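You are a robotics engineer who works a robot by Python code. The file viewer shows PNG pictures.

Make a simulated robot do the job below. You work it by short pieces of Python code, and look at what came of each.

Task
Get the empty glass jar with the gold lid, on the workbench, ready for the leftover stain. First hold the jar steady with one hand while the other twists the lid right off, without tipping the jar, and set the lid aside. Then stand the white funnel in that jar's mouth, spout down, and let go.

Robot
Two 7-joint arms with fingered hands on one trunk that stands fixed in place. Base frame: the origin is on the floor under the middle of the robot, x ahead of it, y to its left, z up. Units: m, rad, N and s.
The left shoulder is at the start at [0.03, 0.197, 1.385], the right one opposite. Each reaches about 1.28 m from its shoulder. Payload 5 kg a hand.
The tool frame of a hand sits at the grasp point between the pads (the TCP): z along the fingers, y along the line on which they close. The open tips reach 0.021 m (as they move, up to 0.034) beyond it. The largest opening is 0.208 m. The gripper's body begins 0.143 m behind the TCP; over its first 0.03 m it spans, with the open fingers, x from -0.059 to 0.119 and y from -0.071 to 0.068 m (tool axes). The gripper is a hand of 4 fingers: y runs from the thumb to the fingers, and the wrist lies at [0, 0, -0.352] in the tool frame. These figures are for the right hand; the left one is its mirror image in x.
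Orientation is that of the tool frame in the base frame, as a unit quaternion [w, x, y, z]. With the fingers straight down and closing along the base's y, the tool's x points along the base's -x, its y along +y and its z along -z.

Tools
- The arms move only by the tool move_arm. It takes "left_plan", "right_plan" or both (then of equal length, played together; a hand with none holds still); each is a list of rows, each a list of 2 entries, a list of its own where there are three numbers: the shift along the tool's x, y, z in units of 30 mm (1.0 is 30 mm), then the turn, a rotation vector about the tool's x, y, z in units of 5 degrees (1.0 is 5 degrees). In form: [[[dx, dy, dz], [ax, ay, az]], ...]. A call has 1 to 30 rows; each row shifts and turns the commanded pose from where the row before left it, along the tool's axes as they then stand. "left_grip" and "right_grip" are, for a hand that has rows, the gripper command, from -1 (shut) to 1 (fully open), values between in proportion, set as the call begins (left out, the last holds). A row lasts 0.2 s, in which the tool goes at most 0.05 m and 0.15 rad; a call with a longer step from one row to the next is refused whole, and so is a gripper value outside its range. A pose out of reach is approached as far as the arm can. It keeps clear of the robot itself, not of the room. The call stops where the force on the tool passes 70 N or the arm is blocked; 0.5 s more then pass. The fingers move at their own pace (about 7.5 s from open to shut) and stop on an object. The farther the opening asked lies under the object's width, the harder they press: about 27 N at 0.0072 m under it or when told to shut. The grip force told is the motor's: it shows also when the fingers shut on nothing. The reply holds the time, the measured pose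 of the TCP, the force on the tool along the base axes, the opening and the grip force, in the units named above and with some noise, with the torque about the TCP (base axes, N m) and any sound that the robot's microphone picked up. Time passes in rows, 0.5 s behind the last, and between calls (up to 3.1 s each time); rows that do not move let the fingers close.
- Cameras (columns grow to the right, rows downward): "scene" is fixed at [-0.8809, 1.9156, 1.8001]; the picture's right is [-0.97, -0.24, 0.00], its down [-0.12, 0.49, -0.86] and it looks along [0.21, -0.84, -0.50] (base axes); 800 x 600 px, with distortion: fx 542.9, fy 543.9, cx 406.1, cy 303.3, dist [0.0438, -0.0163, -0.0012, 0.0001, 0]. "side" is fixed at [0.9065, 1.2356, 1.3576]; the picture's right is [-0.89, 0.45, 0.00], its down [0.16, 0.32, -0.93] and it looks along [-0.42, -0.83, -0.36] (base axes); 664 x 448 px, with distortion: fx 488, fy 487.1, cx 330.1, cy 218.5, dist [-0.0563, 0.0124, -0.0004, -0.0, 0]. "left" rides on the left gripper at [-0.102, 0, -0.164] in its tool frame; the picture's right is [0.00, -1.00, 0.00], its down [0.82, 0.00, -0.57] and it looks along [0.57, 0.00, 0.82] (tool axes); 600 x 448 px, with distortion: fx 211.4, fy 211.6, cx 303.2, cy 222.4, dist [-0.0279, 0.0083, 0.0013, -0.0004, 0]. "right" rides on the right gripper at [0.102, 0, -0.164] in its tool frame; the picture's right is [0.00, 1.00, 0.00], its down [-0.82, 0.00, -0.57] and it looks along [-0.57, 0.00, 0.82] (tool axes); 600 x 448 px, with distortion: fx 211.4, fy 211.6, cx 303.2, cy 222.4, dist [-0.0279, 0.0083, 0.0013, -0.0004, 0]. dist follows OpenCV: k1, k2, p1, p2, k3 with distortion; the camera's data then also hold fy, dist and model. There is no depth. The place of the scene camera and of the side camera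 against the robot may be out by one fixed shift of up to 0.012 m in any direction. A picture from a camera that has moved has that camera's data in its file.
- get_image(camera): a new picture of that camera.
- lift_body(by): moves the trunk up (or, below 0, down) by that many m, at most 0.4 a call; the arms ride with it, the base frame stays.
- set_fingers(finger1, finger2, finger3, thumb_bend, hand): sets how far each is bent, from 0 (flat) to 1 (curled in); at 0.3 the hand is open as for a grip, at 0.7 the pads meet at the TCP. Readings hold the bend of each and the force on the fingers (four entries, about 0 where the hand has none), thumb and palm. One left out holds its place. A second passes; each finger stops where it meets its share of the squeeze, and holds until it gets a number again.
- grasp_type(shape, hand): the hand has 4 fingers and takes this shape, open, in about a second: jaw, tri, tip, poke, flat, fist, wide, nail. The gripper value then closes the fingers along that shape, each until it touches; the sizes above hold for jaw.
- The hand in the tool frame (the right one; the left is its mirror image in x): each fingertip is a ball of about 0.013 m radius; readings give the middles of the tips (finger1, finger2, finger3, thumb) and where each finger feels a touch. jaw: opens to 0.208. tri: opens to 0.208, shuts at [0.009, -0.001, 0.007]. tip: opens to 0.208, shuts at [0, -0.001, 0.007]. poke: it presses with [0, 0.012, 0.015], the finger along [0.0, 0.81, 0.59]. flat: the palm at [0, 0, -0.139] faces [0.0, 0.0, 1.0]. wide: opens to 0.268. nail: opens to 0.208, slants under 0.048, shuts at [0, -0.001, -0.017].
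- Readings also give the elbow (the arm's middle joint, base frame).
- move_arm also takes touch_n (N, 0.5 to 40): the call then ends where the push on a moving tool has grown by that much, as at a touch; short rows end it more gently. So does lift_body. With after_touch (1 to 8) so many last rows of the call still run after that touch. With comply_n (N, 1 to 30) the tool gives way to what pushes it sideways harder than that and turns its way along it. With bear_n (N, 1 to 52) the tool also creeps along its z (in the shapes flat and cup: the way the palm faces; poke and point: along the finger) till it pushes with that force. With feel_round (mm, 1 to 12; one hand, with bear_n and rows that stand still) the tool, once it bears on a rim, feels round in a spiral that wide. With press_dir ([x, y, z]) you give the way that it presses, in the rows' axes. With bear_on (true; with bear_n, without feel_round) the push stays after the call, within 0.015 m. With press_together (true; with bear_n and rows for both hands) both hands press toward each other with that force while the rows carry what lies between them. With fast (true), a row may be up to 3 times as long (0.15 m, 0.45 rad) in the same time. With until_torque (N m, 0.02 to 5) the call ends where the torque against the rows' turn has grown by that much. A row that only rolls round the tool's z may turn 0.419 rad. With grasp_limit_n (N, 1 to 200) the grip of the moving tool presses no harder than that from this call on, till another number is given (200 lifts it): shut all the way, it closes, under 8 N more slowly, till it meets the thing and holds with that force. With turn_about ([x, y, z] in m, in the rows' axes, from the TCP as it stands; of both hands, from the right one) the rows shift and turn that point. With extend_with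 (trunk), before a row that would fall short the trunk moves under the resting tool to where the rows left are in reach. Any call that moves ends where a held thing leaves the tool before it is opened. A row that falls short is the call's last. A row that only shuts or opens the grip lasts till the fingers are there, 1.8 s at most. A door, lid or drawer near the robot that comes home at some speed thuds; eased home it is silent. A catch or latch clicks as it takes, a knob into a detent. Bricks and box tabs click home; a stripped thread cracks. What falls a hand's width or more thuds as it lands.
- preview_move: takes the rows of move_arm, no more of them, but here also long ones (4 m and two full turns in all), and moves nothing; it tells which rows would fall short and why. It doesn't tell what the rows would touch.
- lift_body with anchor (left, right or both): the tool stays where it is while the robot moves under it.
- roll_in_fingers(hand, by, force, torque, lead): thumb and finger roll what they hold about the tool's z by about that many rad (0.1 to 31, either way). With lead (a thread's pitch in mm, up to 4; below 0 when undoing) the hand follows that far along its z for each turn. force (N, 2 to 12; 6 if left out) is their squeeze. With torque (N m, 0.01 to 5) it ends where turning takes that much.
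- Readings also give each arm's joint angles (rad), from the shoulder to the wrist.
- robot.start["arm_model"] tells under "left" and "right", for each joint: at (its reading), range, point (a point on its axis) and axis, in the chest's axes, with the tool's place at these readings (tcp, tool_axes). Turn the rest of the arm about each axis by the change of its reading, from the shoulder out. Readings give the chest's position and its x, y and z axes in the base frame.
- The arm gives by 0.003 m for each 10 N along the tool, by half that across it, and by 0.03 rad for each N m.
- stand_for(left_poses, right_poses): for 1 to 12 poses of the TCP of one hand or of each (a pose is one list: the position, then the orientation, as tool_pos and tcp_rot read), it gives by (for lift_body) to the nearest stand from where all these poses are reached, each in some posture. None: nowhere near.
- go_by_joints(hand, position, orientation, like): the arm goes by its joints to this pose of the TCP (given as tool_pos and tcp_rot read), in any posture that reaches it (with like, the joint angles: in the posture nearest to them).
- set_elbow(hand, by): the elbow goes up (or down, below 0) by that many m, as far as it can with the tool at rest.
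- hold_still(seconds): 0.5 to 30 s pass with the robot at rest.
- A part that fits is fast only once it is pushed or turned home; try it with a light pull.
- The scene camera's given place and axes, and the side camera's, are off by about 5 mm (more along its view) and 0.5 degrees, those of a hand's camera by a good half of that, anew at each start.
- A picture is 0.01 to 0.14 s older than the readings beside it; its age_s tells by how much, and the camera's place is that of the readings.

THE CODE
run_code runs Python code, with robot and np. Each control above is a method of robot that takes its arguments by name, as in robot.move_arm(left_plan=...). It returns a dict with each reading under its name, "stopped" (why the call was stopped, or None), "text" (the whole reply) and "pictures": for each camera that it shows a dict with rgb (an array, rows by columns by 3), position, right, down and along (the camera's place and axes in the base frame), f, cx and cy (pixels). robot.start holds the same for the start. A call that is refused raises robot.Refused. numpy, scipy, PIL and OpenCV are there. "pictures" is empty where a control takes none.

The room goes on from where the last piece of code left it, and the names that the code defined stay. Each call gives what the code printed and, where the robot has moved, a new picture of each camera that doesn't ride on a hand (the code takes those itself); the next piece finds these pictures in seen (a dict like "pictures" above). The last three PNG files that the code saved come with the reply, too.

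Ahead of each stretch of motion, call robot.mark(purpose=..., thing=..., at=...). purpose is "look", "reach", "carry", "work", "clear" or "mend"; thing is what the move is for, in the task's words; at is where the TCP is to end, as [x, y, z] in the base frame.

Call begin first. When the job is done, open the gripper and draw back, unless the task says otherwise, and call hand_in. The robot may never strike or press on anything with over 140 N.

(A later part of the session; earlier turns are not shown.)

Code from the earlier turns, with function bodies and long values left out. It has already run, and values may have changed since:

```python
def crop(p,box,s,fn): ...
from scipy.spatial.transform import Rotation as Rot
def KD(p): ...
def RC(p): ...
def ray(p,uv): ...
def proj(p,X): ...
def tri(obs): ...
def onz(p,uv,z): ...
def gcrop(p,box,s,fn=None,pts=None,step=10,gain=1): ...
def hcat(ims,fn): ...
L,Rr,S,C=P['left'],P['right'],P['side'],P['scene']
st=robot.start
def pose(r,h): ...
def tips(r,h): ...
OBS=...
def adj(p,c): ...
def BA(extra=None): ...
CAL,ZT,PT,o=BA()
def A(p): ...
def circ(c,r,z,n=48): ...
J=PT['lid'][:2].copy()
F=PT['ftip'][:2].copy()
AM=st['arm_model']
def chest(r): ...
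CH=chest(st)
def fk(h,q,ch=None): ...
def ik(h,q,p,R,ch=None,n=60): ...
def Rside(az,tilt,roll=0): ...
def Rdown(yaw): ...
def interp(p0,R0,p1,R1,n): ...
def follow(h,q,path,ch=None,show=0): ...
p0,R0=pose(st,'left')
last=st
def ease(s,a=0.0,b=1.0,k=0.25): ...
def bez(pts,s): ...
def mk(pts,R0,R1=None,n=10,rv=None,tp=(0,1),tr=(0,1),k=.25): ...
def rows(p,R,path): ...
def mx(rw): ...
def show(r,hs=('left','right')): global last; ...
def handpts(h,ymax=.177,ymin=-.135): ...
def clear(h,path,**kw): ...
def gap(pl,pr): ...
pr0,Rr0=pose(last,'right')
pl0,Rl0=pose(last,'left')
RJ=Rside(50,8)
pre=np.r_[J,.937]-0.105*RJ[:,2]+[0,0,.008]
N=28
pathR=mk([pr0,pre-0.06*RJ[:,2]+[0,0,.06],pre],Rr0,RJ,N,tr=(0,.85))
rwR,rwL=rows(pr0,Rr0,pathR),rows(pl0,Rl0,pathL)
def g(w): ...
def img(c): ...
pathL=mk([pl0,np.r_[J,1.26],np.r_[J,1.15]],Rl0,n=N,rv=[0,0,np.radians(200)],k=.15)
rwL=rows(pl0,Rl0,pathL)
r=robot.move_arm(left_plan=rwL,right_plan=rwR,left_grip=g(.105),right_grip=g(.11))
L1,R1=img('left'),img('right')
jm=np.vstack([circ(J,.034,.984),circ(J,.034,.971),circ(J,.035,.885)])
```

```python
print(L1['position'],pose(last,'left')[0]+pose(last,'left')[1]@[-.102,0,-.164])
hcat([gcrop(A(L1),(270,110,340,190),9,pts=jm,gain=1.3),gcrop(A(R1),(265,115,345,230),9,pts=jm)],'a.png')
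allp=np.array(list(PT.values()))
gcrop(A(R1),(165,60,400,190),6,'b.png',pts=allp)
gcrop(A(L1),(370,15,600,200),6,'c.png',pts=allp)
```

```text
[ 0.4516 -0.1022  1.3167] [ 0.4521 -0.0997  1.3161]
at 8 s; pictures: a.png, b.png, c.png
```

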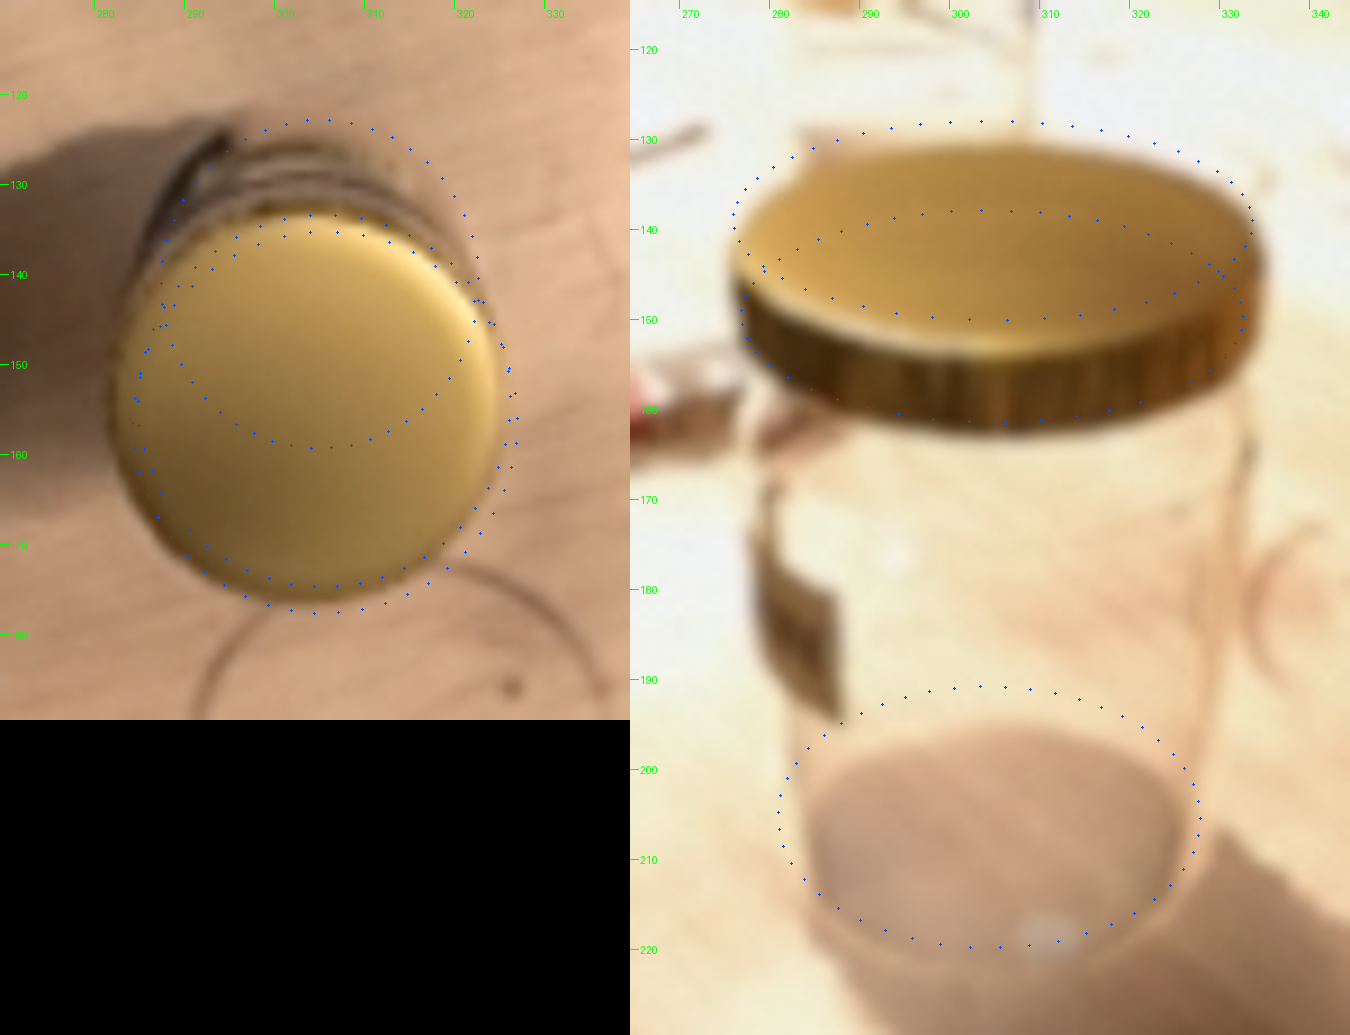

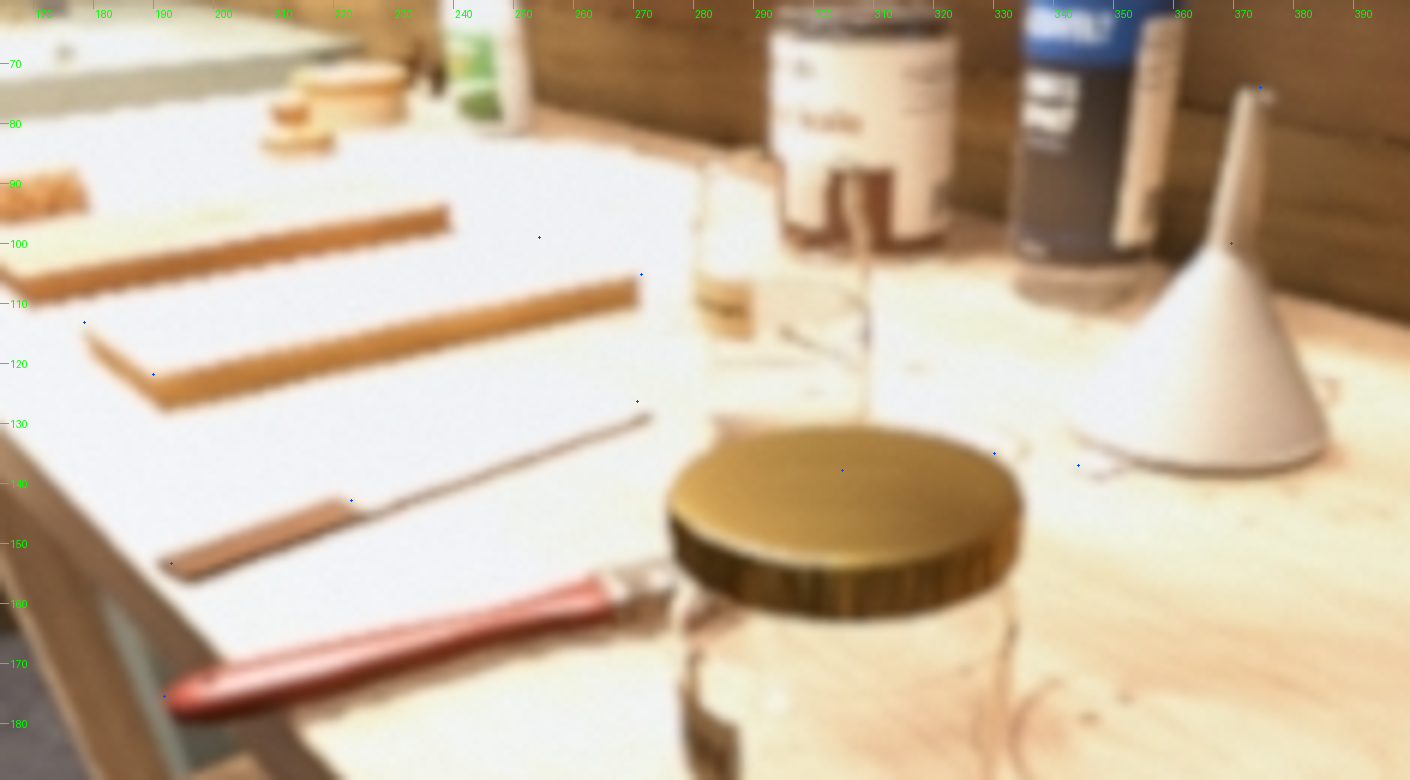

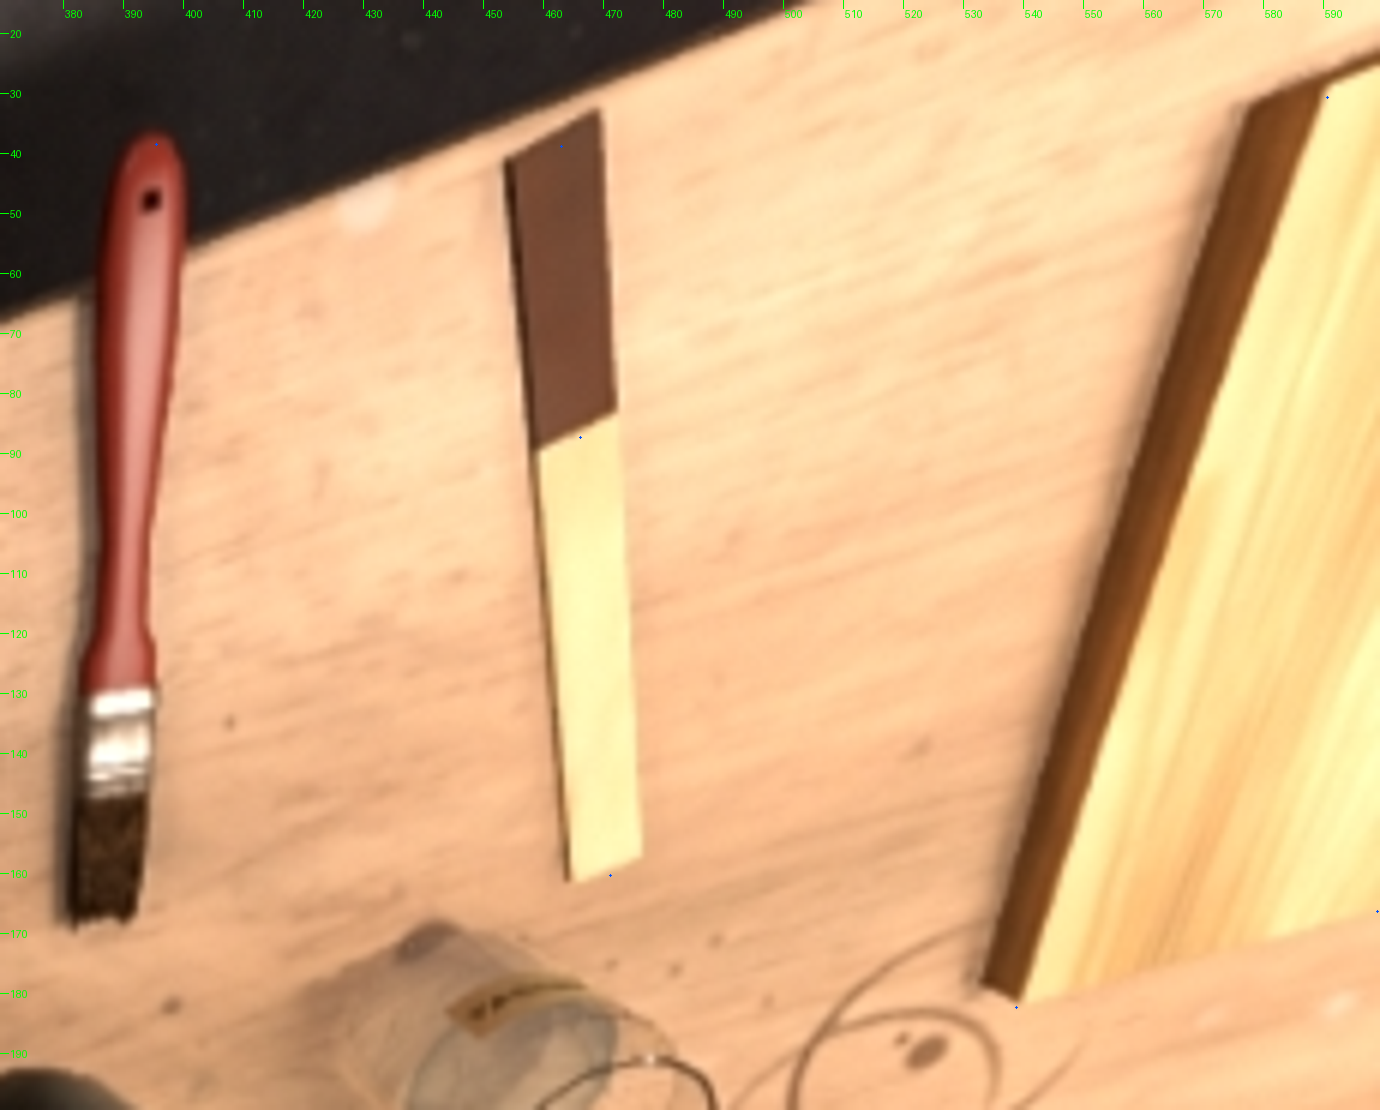

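```python
hcat([gcrop(A(L1),(198,118,228,148),10,pts=allp),gcrop(A(L1),(295,290,325,320),10,pts=allp),gcrop(A(R1),(340,315,375,350),10,pts=allp),gcrop(A(R1),(505,135,540,165),10,pts=allp)],'d.png')
```

```text
at 8 s; pictures: d.png
```

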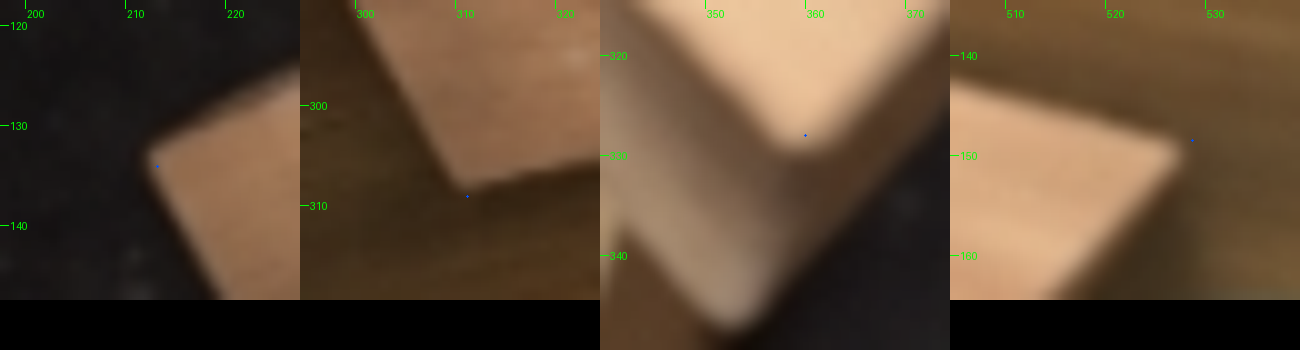

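```python
OBS['lid']+=[(L1,(303.4,155.3)),(R1,(305.2,140.3))]
OBS['T_corner']+=[(L1,(212,133)),(R1,(359.5,331))]
OBS['T_bcorner']+=[(L1,(310.2,308.3)),(R1,(528.3,149.2))]
OBS['ftip']+=[(R1,(373.7,75.2))];OBS['fneck']+=[(R1,(369.3,101.3))]
OBS['b2']+=[(L1,(539,181.5)),(R1,(270.7,105.7))];OBS['b3']+=[(L1,(590.3,28.7)),(R1,(189.5,122.5))]
OBS['s1']+=[(L1,(470.6,159.2))];OBS['s2']+=[(L1,(465.7,86.2)),(R1,(222.7,143.8))];OBS['s3']+=[(L1,(462.2,36.7)),(R1,(192.8,154.5))]
CAL,ZT,PT,o=BA()
print(CAL,ZT,o.cost,len(o.fun),np.abs(o.fun).max())
for n in PT:print(n,PT[n])
for p,h,rr in((L,'left',st),(L1,'left',last),(Rr,'right',st),(R1,'right',last)):
    pp,RR=pose(rr,h);print(h,RR.T@(p['position']-pp),RR.T@(A(p)['position']-pp))
J=PT['lid'][:2].copy();F=PT['ftip'][:2].copy();ZL=PT['lid'][2]
jm=np.vstack([circ(J,.0345,ZL-.001),circ(J,.0345,ZL-.012),circ(J,.035,ZT+.005)])
hcat([gcrop(A(L1),(270,110,340,190),9,pts=jm,gain=1.3),gcrop(A(R1),(265,115,345,230),9,pts=jm)],'a.png')
```

```text
{'scene': array([-0.0074,  0.0051,  0.0006,  0.0076, -0.0075, -0.0027]), 'side': array([-0.0042,  0.0049,  0.0014,  0.0008, -0.0111,  0.0035]), 'left': array([ 0.0011,  0.0031, -0.0013, -0.0048, -0.0005,  0.0004]), 'right': array([-0.0013,  0.0001,  0.0047, -0.0003, -0.0004,  0.0009])} 0.8790578598686212 28.462434648950893 182 3.1567145580092415
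lid [ 0.5515 -0.1357  0.9836]
T_corner [ 0.4776 -0.3006  0.879 ]
T_bcorner [ 1.0978 -0.3021  0.8791]
ftip [0.8812 0.0111 1.0059]
fneck [0.8815 0.0107 0.9527]
ftab [0.8042 0.011  0.8814]
b1 [0.7988 0.4337 0.8965]
b2 [0.7987 0.3248 0.8964]
b3 [0.5392 0.3266 0.8969]
b4 [0.5401 0.4343 0.8964]
s1 [0.7027 0.1844 0.8844]
s2 [0.558  0.1652 0.8839]
s3 [0.4848 0.1553 0.8835]
brush [0.4494 0.0516 0.8895]
T_spot [0.7923 0.0473 0.8791]
cap [0.9996 0.1833 1.1264]
left [-0.0995 -0.0012 -0.1635] [-0.0976 -0.0023 -0.1663]
left [-0.1016  0.0025 -0.1646] [-0.0998  0.0015 -0.1674]
right [ 0.1028  0.0016 -0.1638] [ 0.1001  0.0004 -0.16  ]
right [ 0.1024  0.0037 -0.1648] [ 0.0997  0.0024 -0.161 ]
at 8 s; pictures: a.png
```

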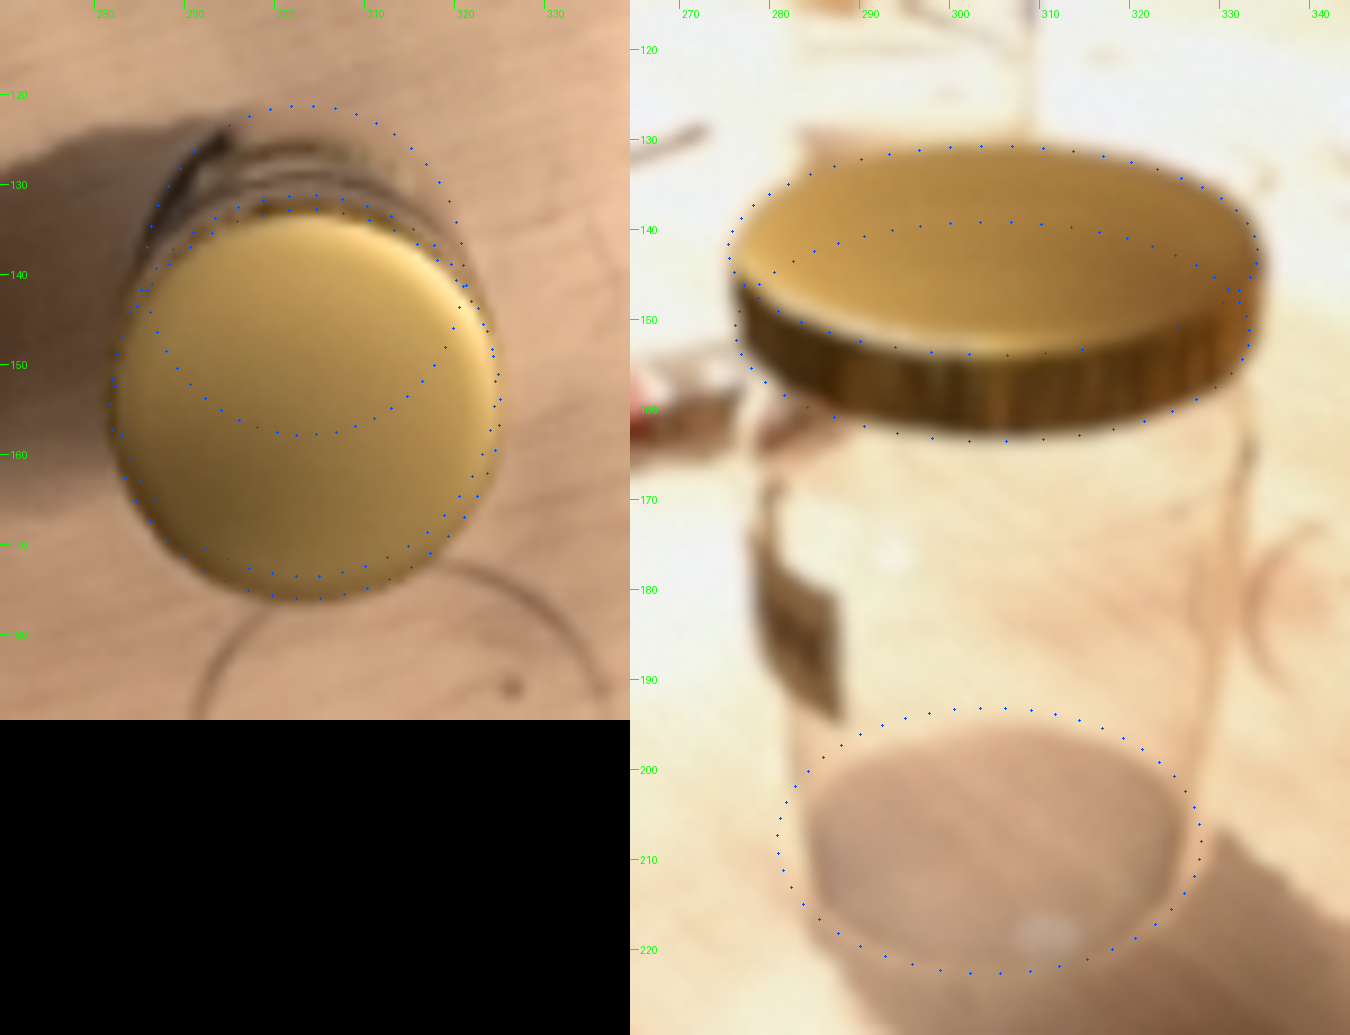

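```python
pr0,Rr0=pose(last,'right');pl0,Rl0=pose(last,'left')
RJ=Rside(50,6);pj=np.r_[J,.9365]-RJ@[0,-.0015,.006]
N=18
pathR=mk([pr0,pj-.04*RJ[:,2],pj],Rr0,RJ,N,tp=(0,.8),tr=(0,.6))
RL1=Rdown(-320);pl1=np.r_[J,1.025]-RL1@[0,-.0013,0]
pathL=mk([pl0,pl1],Rl0,RL1,N,k=.2)
rwR,rwL=rows(pr0,Rr0,pathR),rows(pl0,Rl0,pathL)
print(pj,pl1,mx(rwR),mx(rwL),clear('right',pathR))
pv=robot.preview_move(left_plan=rwL,right_plan=rwR)['text'];print(pv)
if pv.startswith('every'):
    robot.mark(purpose='reach',thing='the empty glass jar with the gold lid',at=pj.tolist())
    r=robot.move_arm(left_plan=rwL,right_plan=rwR,left_grip=g(.095),right_grip=g(.10));show(r)
    L2,R2=img('left'),img('right');r2=r
    gcrop(A(L2),(150,80,450,304),4,'a.png',pts=np.vstack([jm,tips(r,'left'),tips(r,'right')]),step=20);gcrop(A(R2),(150,40,450,304),4,'b.png',pts=np.vstack([jm,tips(r,'left'),tips(r,'right')]),step=20)
```

```text
[ 0.5488 -0.1412  0.9371] [ 0.5506 -0.1347  1.025 ] (np.float64(0.0099), np.float64(0.0039)) (np.float64(0.0088), np.float64(0.1457)) 0.0002
every row is in reach
left fingertips at the last pose, as now bent (base frame): [[0.538, -0.062, 1.015], [0.51, -0.085, 1.015], [0.481, -0.109, 1.015], [0.595, -0.187, 1.018]]
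right fingertips at the last pose, as now bent (base frame): [[0.666, -0.261, 0.976], [0.607, -0.181, 0.936], [0.661, -0.266, 0.902], [0.499, -0.093, 0.937]]
t 11.9 stopped None
left_tool_pos: [0.5515, -0.1346, 1.0249]
left_tcp_rot: [0.001, -0.34, 0.941, 0.001]
left_ft_force: [-0.1, 0.7, -0.4]
left_ft_torque: [-0.02, -0.01, 0.0]
left_width: 0.094
left_finger_force: 0.0
left_shape: jaw
left_bend: [0.52, 0.52, 0.52, 0.52]
left_finger forces: [0.0, 0.1, 0.0, 0.1, 0.1, 0.1]
left_fingertips: [[-0.0363, 0.0602, 0.009], [0.0, 0.0602, 0.009], [0.0363, 0.06, 0.0095], [-0.0008, -0.0624, 0.0061]]
left_joint angles: [0.124, 1.154, 0.89, 1.88, -1.316, 1.185, -2.51]
left_elbow: [0.4822, 0.2785, 1.5351]
right_tool_pos: [0.5506, -0.1435, 0.9373]
right_tcp_rot: [-0.286, 0.674, 0.314, 0.604]
right_ft_force: [-0.1, 0.5, 0.5]
right_ft_torque: [0.03, 0.0, 0.06]
right_width: 0.0993
right_finger_force: 0.1
right_shape: tip
right_bend: [0.01, 0.51, 0.0, 0.51]
right_finger forces: [0.1, 0.1, 0.0, 0.0, 0.1, 0.0]
right_fingertips: [[0.0368, 0.1606, -0.0163], [-0.0002, 0.0618, 0.0082], [-0.037, 0.1646, -0.0204], [0.0, -0.0657, 0.0057]]
right_joint angles: [0.925, 1.199, 0.063, 2.068, 1.473, 1.127, -1.934]
right_elbow: [0.3112, -0.5874, 1.3858]
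left joints allow a turn about the tool's z of: [0.524, -6.283]
right joints allow a turn about the tool's z of: [4.887, -1.047]
chest position: [0.0047, -0.0024, 1.3836]
at 12 s; pictures: scene, side, a.png, b.png
```

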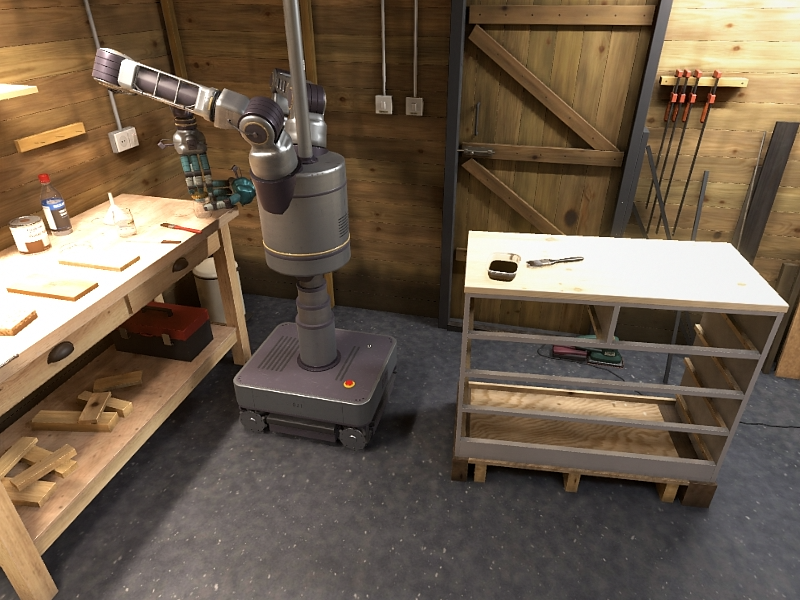

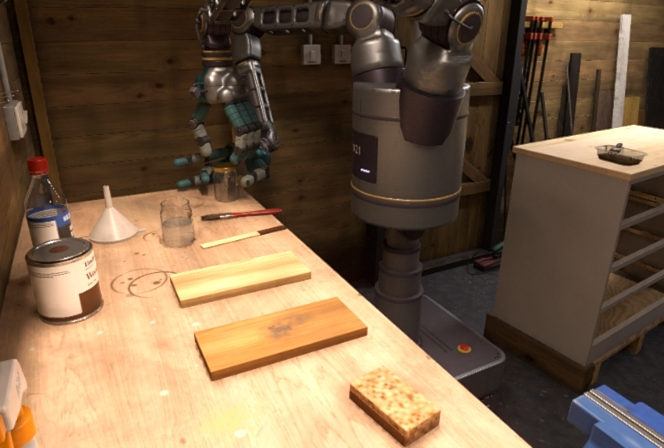

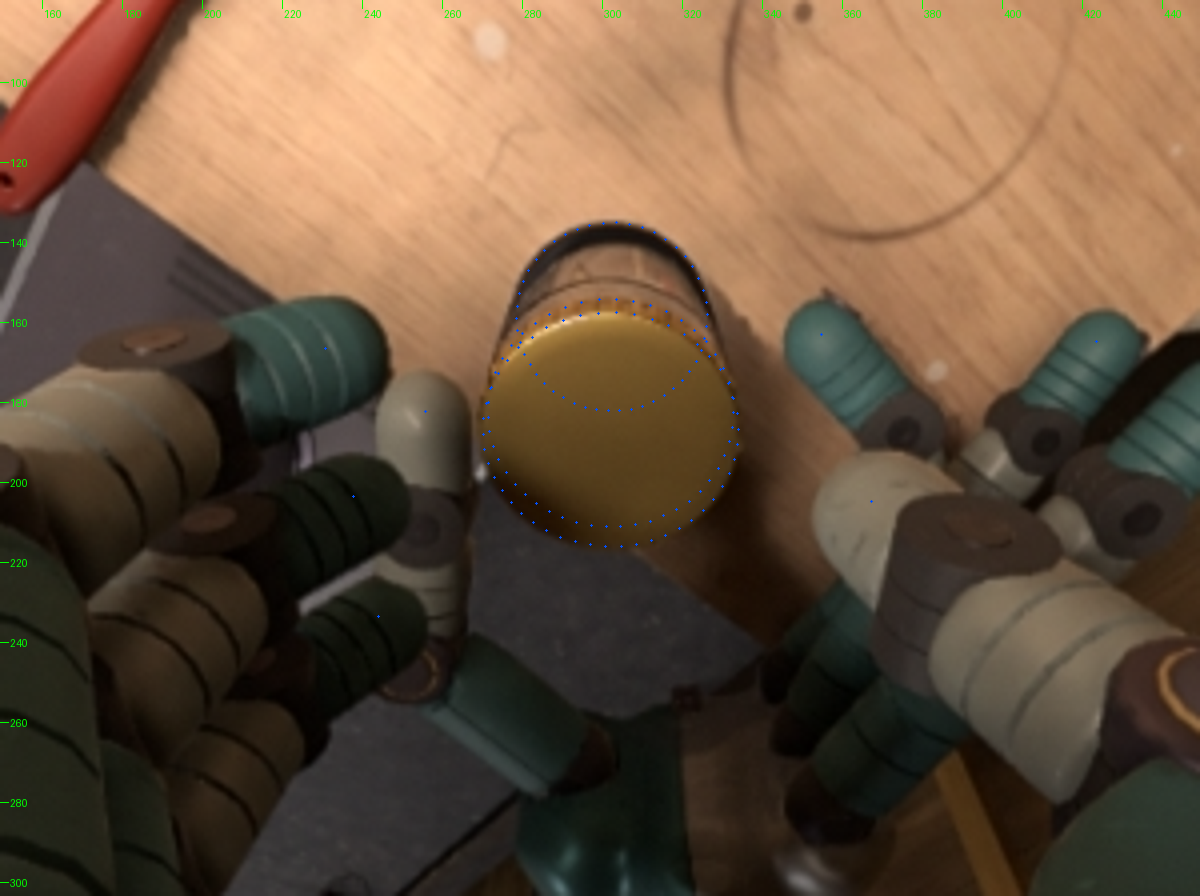

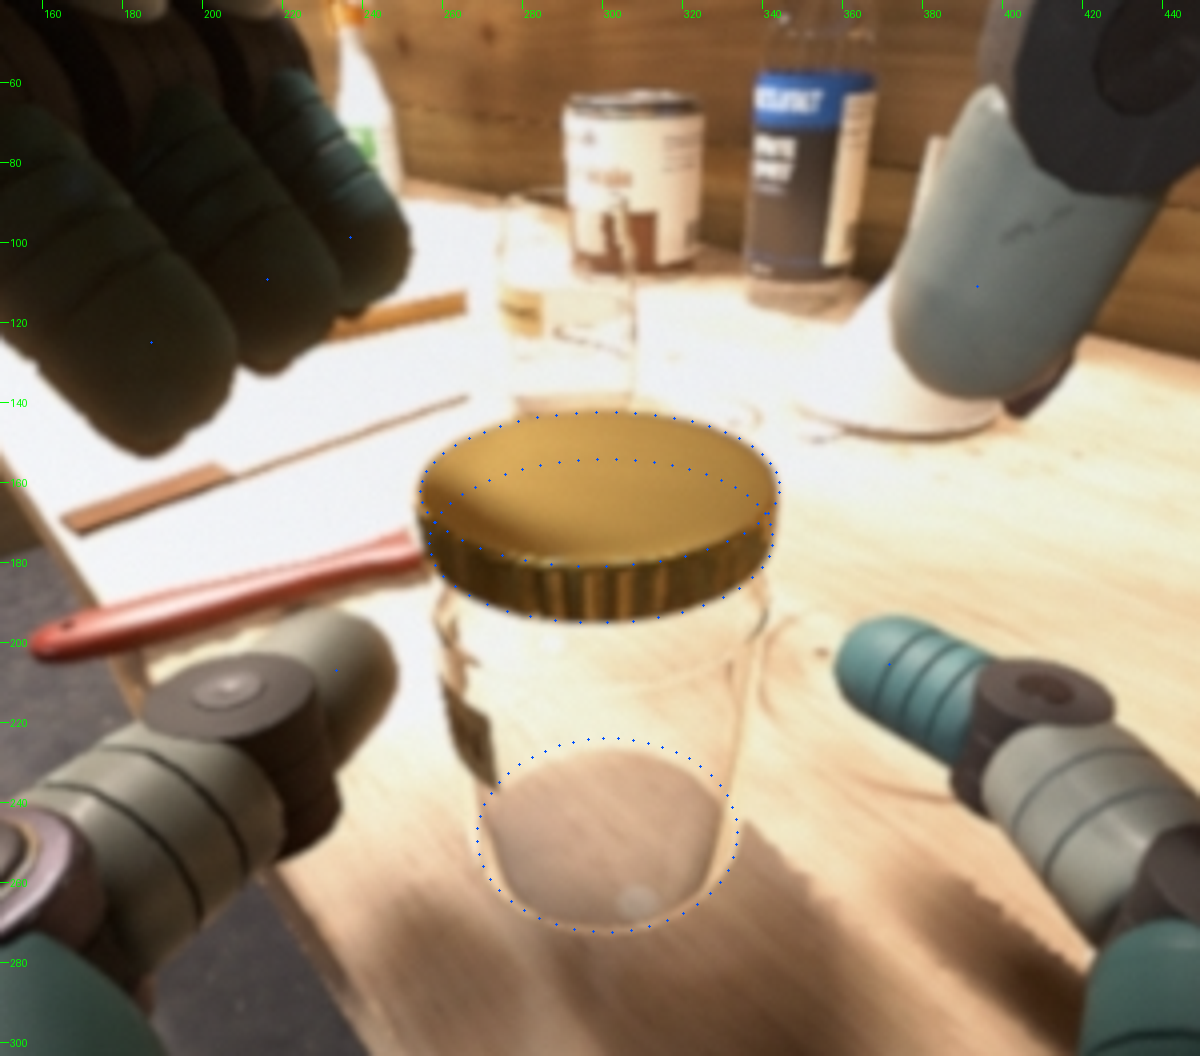

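```python
pr0,Rr0=pose(last,'right');pl0,Rl0=pose(last,'left')
N=8
pathR=mk([pr0,pr0+Rr0@[0,-.0025,0]],Rr0,None,N,tp=(0,.3))
pathL=mk([pl0,pl0+[-.0003,0,.9845-1.025]],Rl0,None,N)
robot.mark(purpose='reach',thing='the jar and its gold lid',at=pathL[-1][0].tolist())
r=robot.move_arm(left_plan=rows(pl0,Rl0,pathL),right_plan=rows(pr0,Rr0,pathR),right_grip=-1);show(r)
Z=[[0,0,0],[0,0,0]]
if r['stopped'] is None and np.linalg.norm(r['left_ft_force'])<4:
    r=robot.move_arm(left_plan=[Z]*6,left_grip=-1);show(r)
L3,R3=img('left'),img('right');r3=r
gcrop(A(L3),(150,80,450,304),4,'a.png',pts=np.vstack([jm,tips(r,'left'),tips(r,'right')]),step=20,gain=1.3);gcrop(A(R3),(150,60,450,304),4,'b.png',pts=np.vstack([jm,tips(r,'left'),tips(r,'right')]),step=20,gain=1.3)
```

```text
t 13.9 stopped None
left_tool_pos: [0.5513, -0.136, 0.984]
left_tcp_rot: [0.001, -0.341, 0.94, 0.001]
left_ft_force: [0.4, -0.5, 0.1]
left_ft_torque: [0.05, -0.02, -0.01]
left_width: 0.094
left_finger_force: 0.1
left_shape: jaw
left_bend: [0.52, 0.52, 0.52, 0.52]
left_finger forces: [0.0, 0.0, 0.0, 0.0, 0.0, 0.1]
left_fingertips: [[-0.0363, 0.0602, 0.009], [0.0, 0.0602, 0.009], [0.0363, 0.06, 0.0095], [-0.0008, -0.0624, 0.0061]]
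left_joint angles: [0.126, 1.204, 0.848, 1.874, -1.374, 1.15, -2.485]
left_elbow: [0.4865, 0.2684, 1.5101]
right_tool_pos: [0.5475, -0.1415, 0.9374]
right_tcp_rot: [-0.286, 0.674, 0.314, 0.604]
right_ft_force: [0.1, 0.5, 0.5]
right_ft_torque: [-0.03, 0.03, -0.01]
right_width: 0.0638
right_finger_force: 26.8
right_shape: tip
right_bend: [0.1, 0.58, 0.1, 0.57]
right_finger forces: [0.0, 24.6, 0.0, 0.0, 24.9, 0.0]
right_fingertips: [[0.0368, 0.1472, -0.005], [0.0003, 0.0436, 0.0076], [-0.0369, 0.1493, -0.0066], [-0.0002, -0.0477, 0.005]]
right_touch: [-, [0.0003, 0.0346, 0.0069], -, [-0.0004, -0.0365, 0.0068]]
right_joint angles: [0.927, 1.201, 0.063, 2.073, 1.473, 1.126, -1.939]
right_elbow: [0.3131, -0.5868, 1.3836]
left joints allow a turn about the tool's z of: [0.524, -6.283]
right joints allow a turn about the tool's z of: [4.887, -1.047]
chest position: [0.0055, -0.0029, 1.3833]
t 17.5 stopped None
left_tool_pos: [0.5514, -0.136, 0.9836]
left_tcp_rot: [0.001, -0.34, 0.941, 0.002]
left_ft_force: [-0.2, 0.0, 0.7]
left_mean force: [-0.09, 0.18, 0.07]
left_ft_torque: [0.06, 0.03, -0.1]
left_width: 0.0534
left_finger_force: 27.1
left_shape: jaw
left_bend: [0.64, 0.57, 0.65, 0.57]
left_finger forces: [8.4, 8.4, 7.3, 0.0, 25.6, 0.0]
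left_fingertips: [[-0.0366, 0.029, 0.0097], [-0.0003, 0.0464, 0.0075], [0.0362, 0.0255, 0.0081], [0.0003, -0.0478, 0.0046]]
left_touch: [[-0.0285, 0.024, 0.0081], [0.0017, 0.0355, 0.0073], [0.0283, 0.0204, 0.0078], [-0.0019, -0.0364, 0.0042]]
left_joint angles: [0.124, 1.204, 0.848, 1.873, -1.372, 1.152, -2.489]
left_elbow: [0.4865, 0.2684, 1.5101]
right_tool_pos: [0.5474, -0.1418, 0.9375]
right_tcp_rot: [-0.286, 0.674, 0.316, 0.603]
right_ft_force: [-0.2, -0.6, 0.1]
right_mean force: [-0.01, 0.06, -0.01]
right_ft_torque: [-0.07, -0.03, 0.07]
right_width: 0.0636
right_finger_force: 26.8
right_shape: tip
right_bend: [0.26, 0.58, 0.26, 0.57]
right_finger forces: [0.0, 25.3, 0.0, 0.1, 25.5, 0.0]
right_fingertips: [[0.0375, 0.1242, 0.0062], [0.0003, 0.0436, 0.0076], [-0.037, 0.1245, 0.007], [-0.0002, -0.0477, 0.005]]
right_touch: [-, [0.0006, 0.0337, 0.0063], -, [-0.0005, -0.0364, 0.0077]]
right_joint angles: [0.925, 1.199, 0.063, 2.072, 1.471, 1.127, -1.939]
right_elbow: [0.3131, -0.5868, 1.3836]
left joints allow a turn about the tool's z of: [0.524, -6.283]
chest position: [0.0056, -0.003, 1.3833]
at 18 s; pictures: scene, side, a.png, b.png
```

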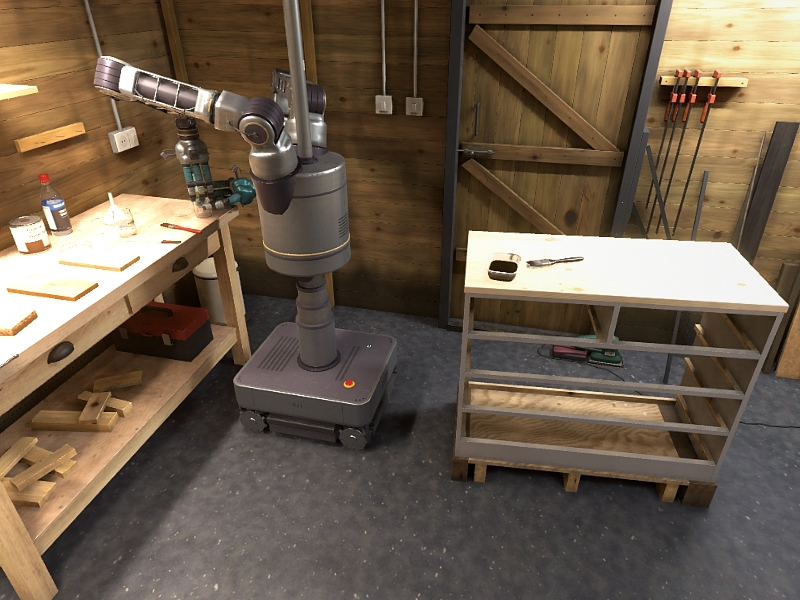

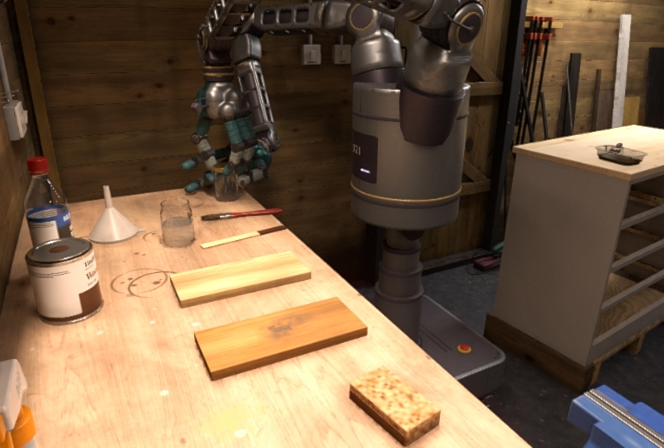

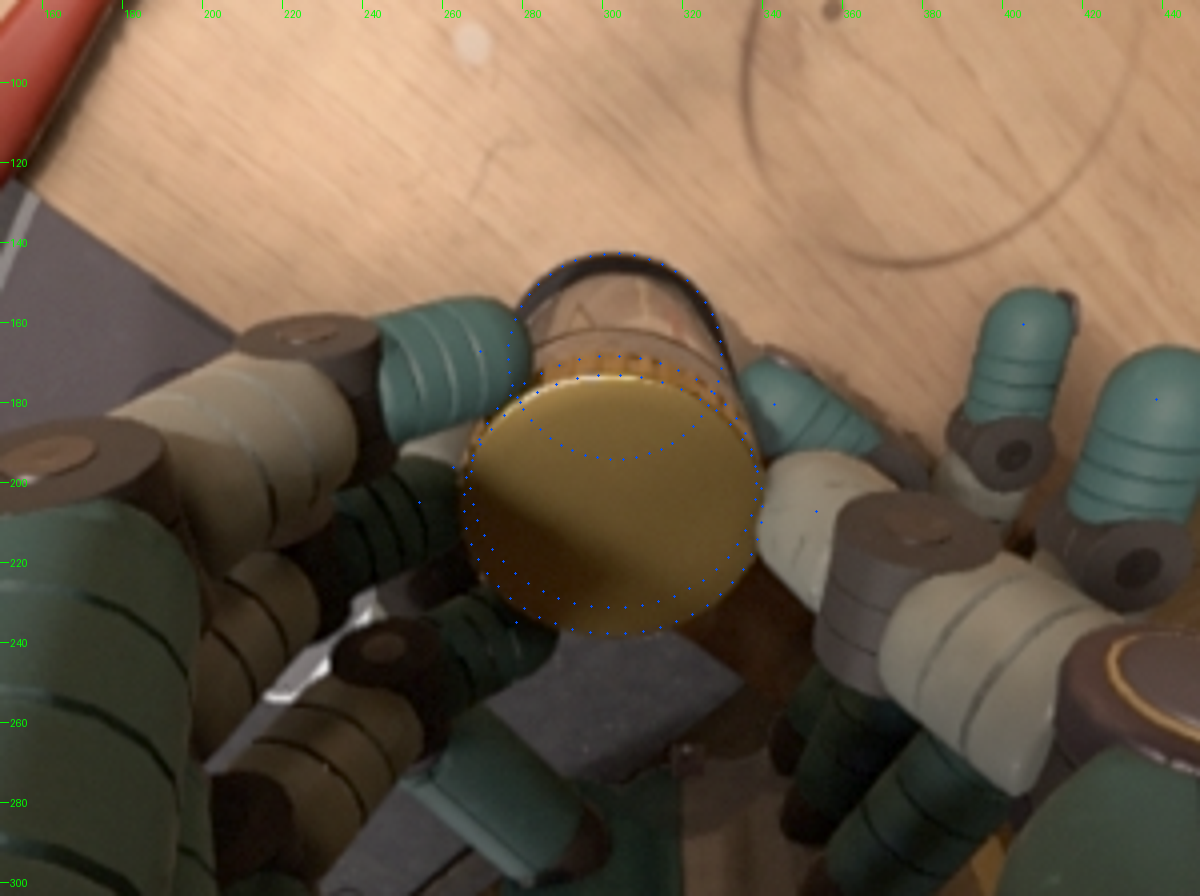

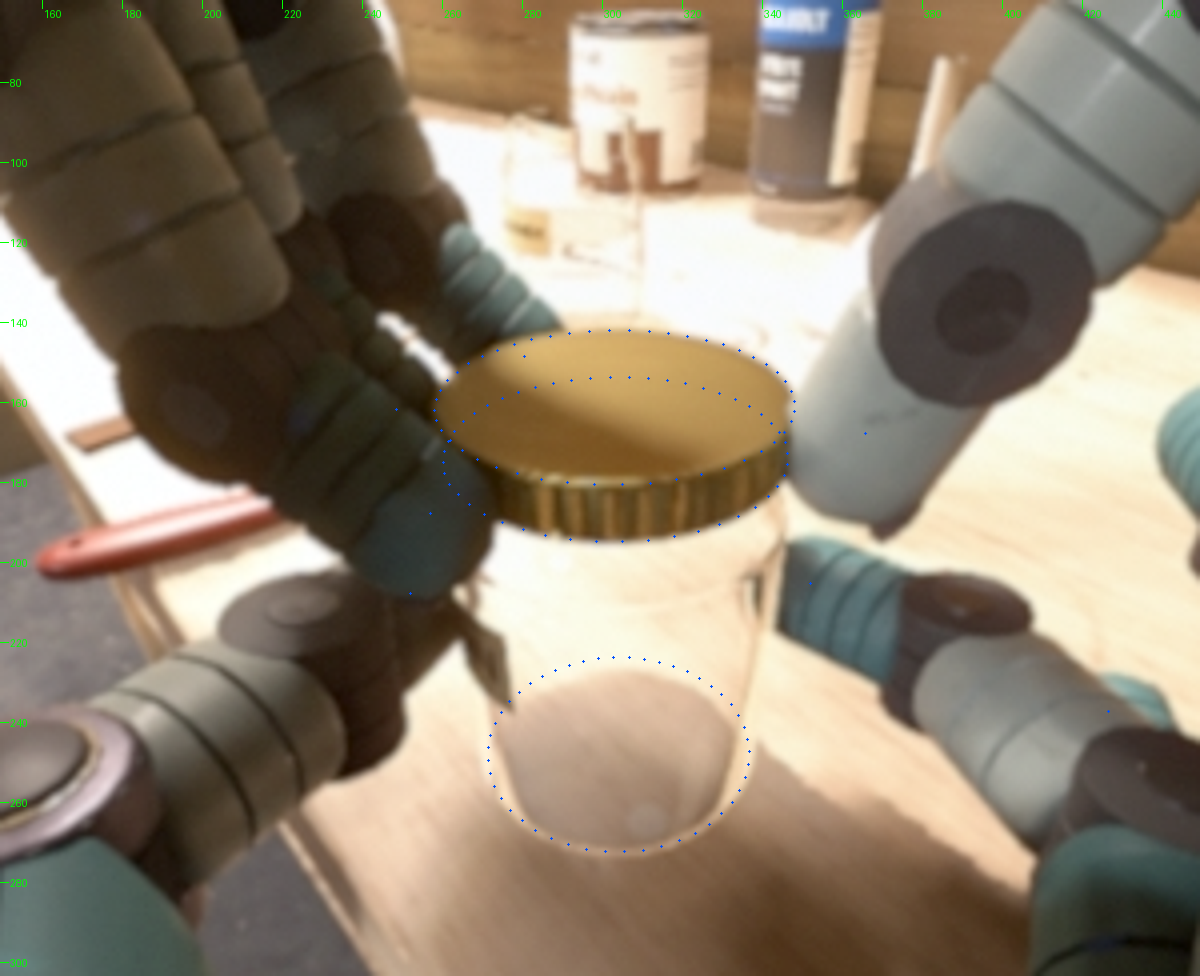

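```python
def twist(deg,n,pitch,k=.25):
    s=np.diff(ease(np.arange(n+1)/n,k=k))
    return [[[0,0,float(-pitch*deg/360*d/.03)],[0,0,float(-deg*d/5)]] for d in s]
robot.mark(purpose='work',thing='the gold lid',at=list(map(float,last['left_tool_pos'])))
rw=twist(60,12,.003);print(mx(rw))
r=robot.move_arm(left_plan=rw,turn_about=[-.0015,0,0],until_torque=2.5);show(r)
L4,R4=img('left'),img('right')
hcat([gcrop(A(L4),(180,100,430,304),3,pts=jm,step=20,gain=1.3),gcrop(A(R4),(180,100,430,304),3,pts=jm,step=20,gain=1.3)],'a.png')
```

```text
(np.float64(0.0001), np.float64(0.1164))
t 20.2 stopped None
left_tool_pos: [0.5522, -0.1371, 0.9845]
left_tcp_rot: [-0.002, 0.765, -0.644, -0.002]
left_ft_force: [1.0, -1.6, 0.0]
left_ft_torque: [0.02, 0.08, -0.01]
left_width: 0.0532
left_finger_force: 27.2
left_shape: jaw
left_bend: [0.64, 0.57, 0.66, 0.57]
left_finger forces: [13.2, 9.1, 12.6, 0.1, 25.5, 0.1]
left_fingertips: [[-0.0366, 0.029, 0.0097], [-0.0003, 0.0464, 0.0075], [0.0368, 0.0242, 0.0081], [0.0003, -0.0478, 0.0046]]
left_touch: [[-0.0283, 0.024, 0.0088], [0.0015, 0.0358, 0.0072], [0.0285, 0.0198, 0.0072], [-0.0023, -0.0359, 0.0046]]
left_joint angles: [0.072, 1.155, 0.771, 1.868, -1.311, 1.082, -1.463]
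left_elbow: [0.4788, 0.254, 1.5372]
right_tool_pos: [0.5475, -0.1415, 0.9378]
right_tcp_rot: [-0.284, 0.674, 0.316, 0.605]
right_ft_force: [-0.4, 2.0, -0.5]
right_ft_torque: [-0.05, -0.09, 0.07]
right_width: 0.0631
right_finger_force: 26.9
right_shape: tip
right_bend: [0.26, 0.58, 0.26, 0.58]
right_finger forces: [0.0, 26.5, 0.1, 0.0, 27.1, 0.1]
right_fingertips: [[0.0375, 0.1242, 0.0062], [0.0003, 0.0436, 0.0076], [-0.037, 0.1245, 0.007], [0.0, -0.0473, 0.0045]]
right_touch: [-, [0.0003, 0.0348, 0.007], -, [0.0015, -0.0352, 0.0072]]
right_joint angles: [0.927, 1.201, 0.065, 2.073, 1.475, 1.126, -1.946]
right_elbow: [0.3074, -0.5881, 1.3844]
left joints allow a turn about the tool's z of: [1.571, -6.283]
chest position: [0.0054, -0.0032, 1.3837]
at 20 s; pictures: scene, side, a.png
```

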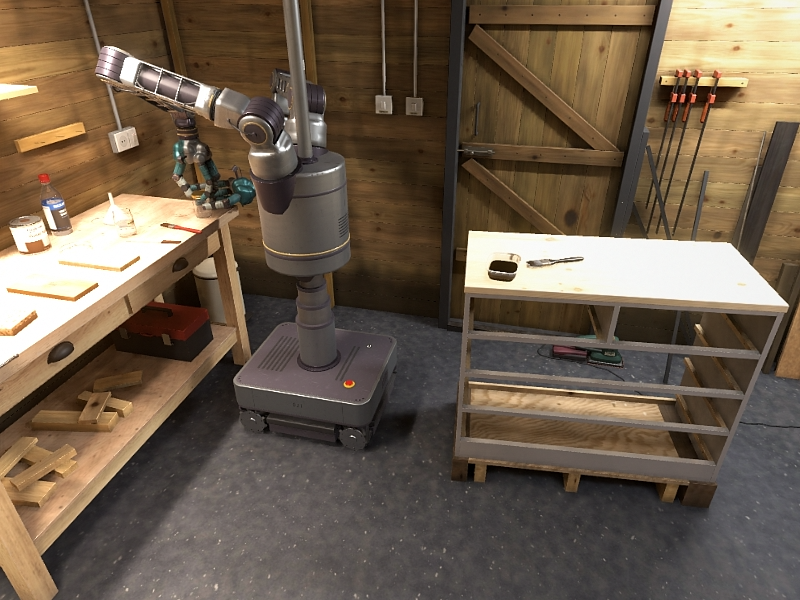

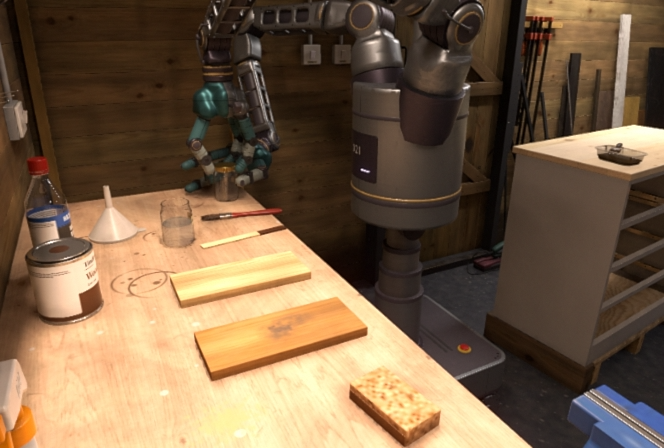

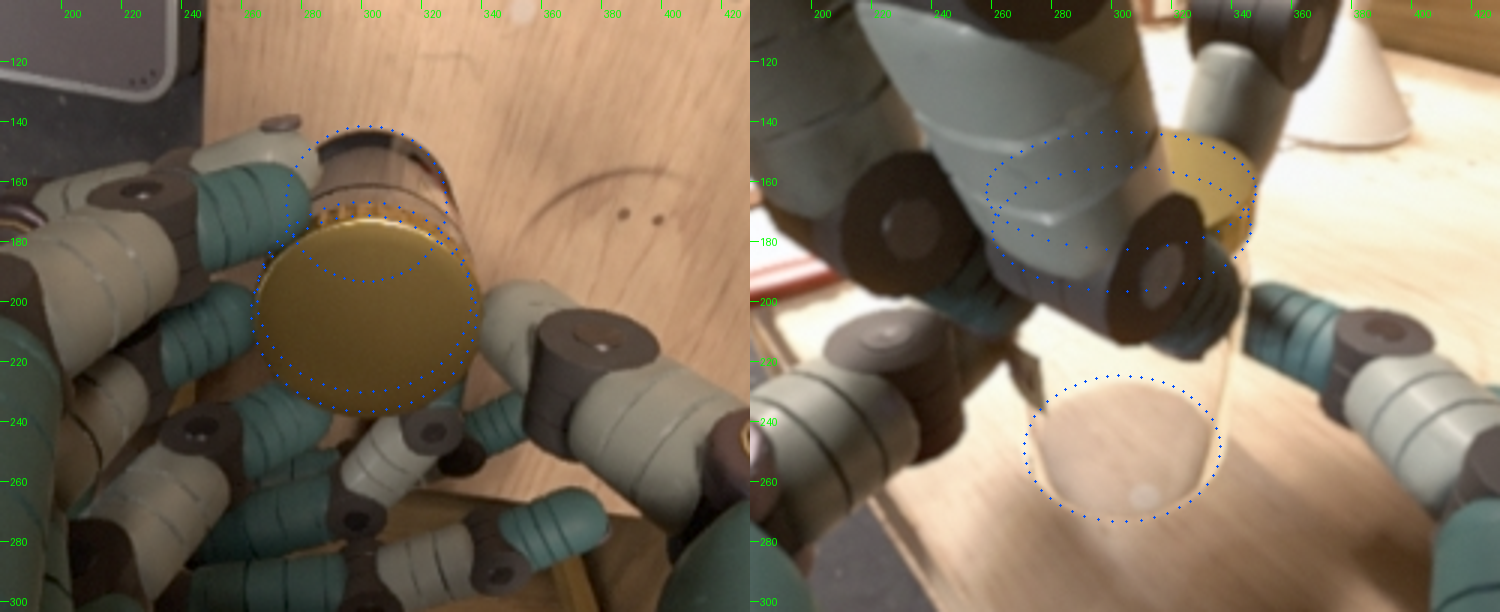

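```python
rw=twist(150,21,.003,k=.15);print(mx(rw))
r=robot.move_arm(left_plan=rw,turn_about=[-.0012,0,0],until_torque=1.5);show(r)
L4,R4=img('left'),img('right')
hcat([gcrop(A(L4),(180,100,430,304),3,pts=jm,step=20,gain=1.3),gcrop(A(R4),(180,100,430,304),3,pts=jm,step=20,gain=1.3)],'a.png')
```

```text
(np.float64(0.0001), np.float64(0.1467))
t 24.6 stopped None
left_tool_pos: [0.5534, -0.1337, 0.9859]
left_tcp_rot: [0.0, 0.82, 0.572, 0.002]
left_ft_force: [0.4, 0.2, -1.2]
left_ft_torque: [-0.08, -0.14, -0.06]
left_width: 0.0529
left_finger_force: 27.5
left_shape: jaw
left_bend: [0.64, 0.57, 0.66, 0.57]
left_finger forces: [13.9, 9.6, 12.4, 0.0, 25.2, 0.1]
left_fingertips: [[-0.0366, 0.029, 0.0097], [-0.0003, 0.0464, 0.0075], [0.0368, 0.0242, 0.0081], [0.0003, -0.0478, 0.0046]]
left_touch: [[-0.0278, 0.024, 0.0085], [0.0012, 0.036, 0.0078], [0.0284, 0.0198, 0.0082], [-0.0023, -0.0359, 0.0042]]
left_joint angles: [-0.155, 1.002, 0.459, 1.876, -1.065, 0.829, 1.035]
left_elbow: [0.4497, 0.1942, 1.6251]
right_tool_pos: [0.5473, -0.1417, 0.9377]
right_tcp_rot: [-0.287, 0.673, 0.315, 0.604]
right_ft_force: [-0.5, 1.2, -1.1]
right_ft_torque: [0.09, 0.08, 0.13]
right_width: 0.0631
right_finger_force: 27.0
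right_shape: tip
right_bend: [0.26, 0.58, 0.26, 0.58]
right_finger forces: [0.0, 26.1, 0.1, 0.0, 27.2, 0.1]
right_fingertips: [[0.0375, 0.1242, 0.0062], [0.0003, 0.0436, 0.0076], [-0.037, 0.1245, 0.007], [0.0, -0.0473, 0.0045]]
right_touch: [-, [0.0006, 0.0335, 0.0077], -, [-0.0006, -0.0365, 0.0068]]
right_joint angles: [0.927, 1.199, 0.063, 2.075, 1.475, 1.126, -1.941]
right_elbow: [0.3074, -0.5881, 1.3844]
left joints allow a turn about the tool's z of: [4.189, -3.665]
chest position: [0.0056, -0.0031, 1.3827]
at 25 s; pictures: scene, side, a.png
```

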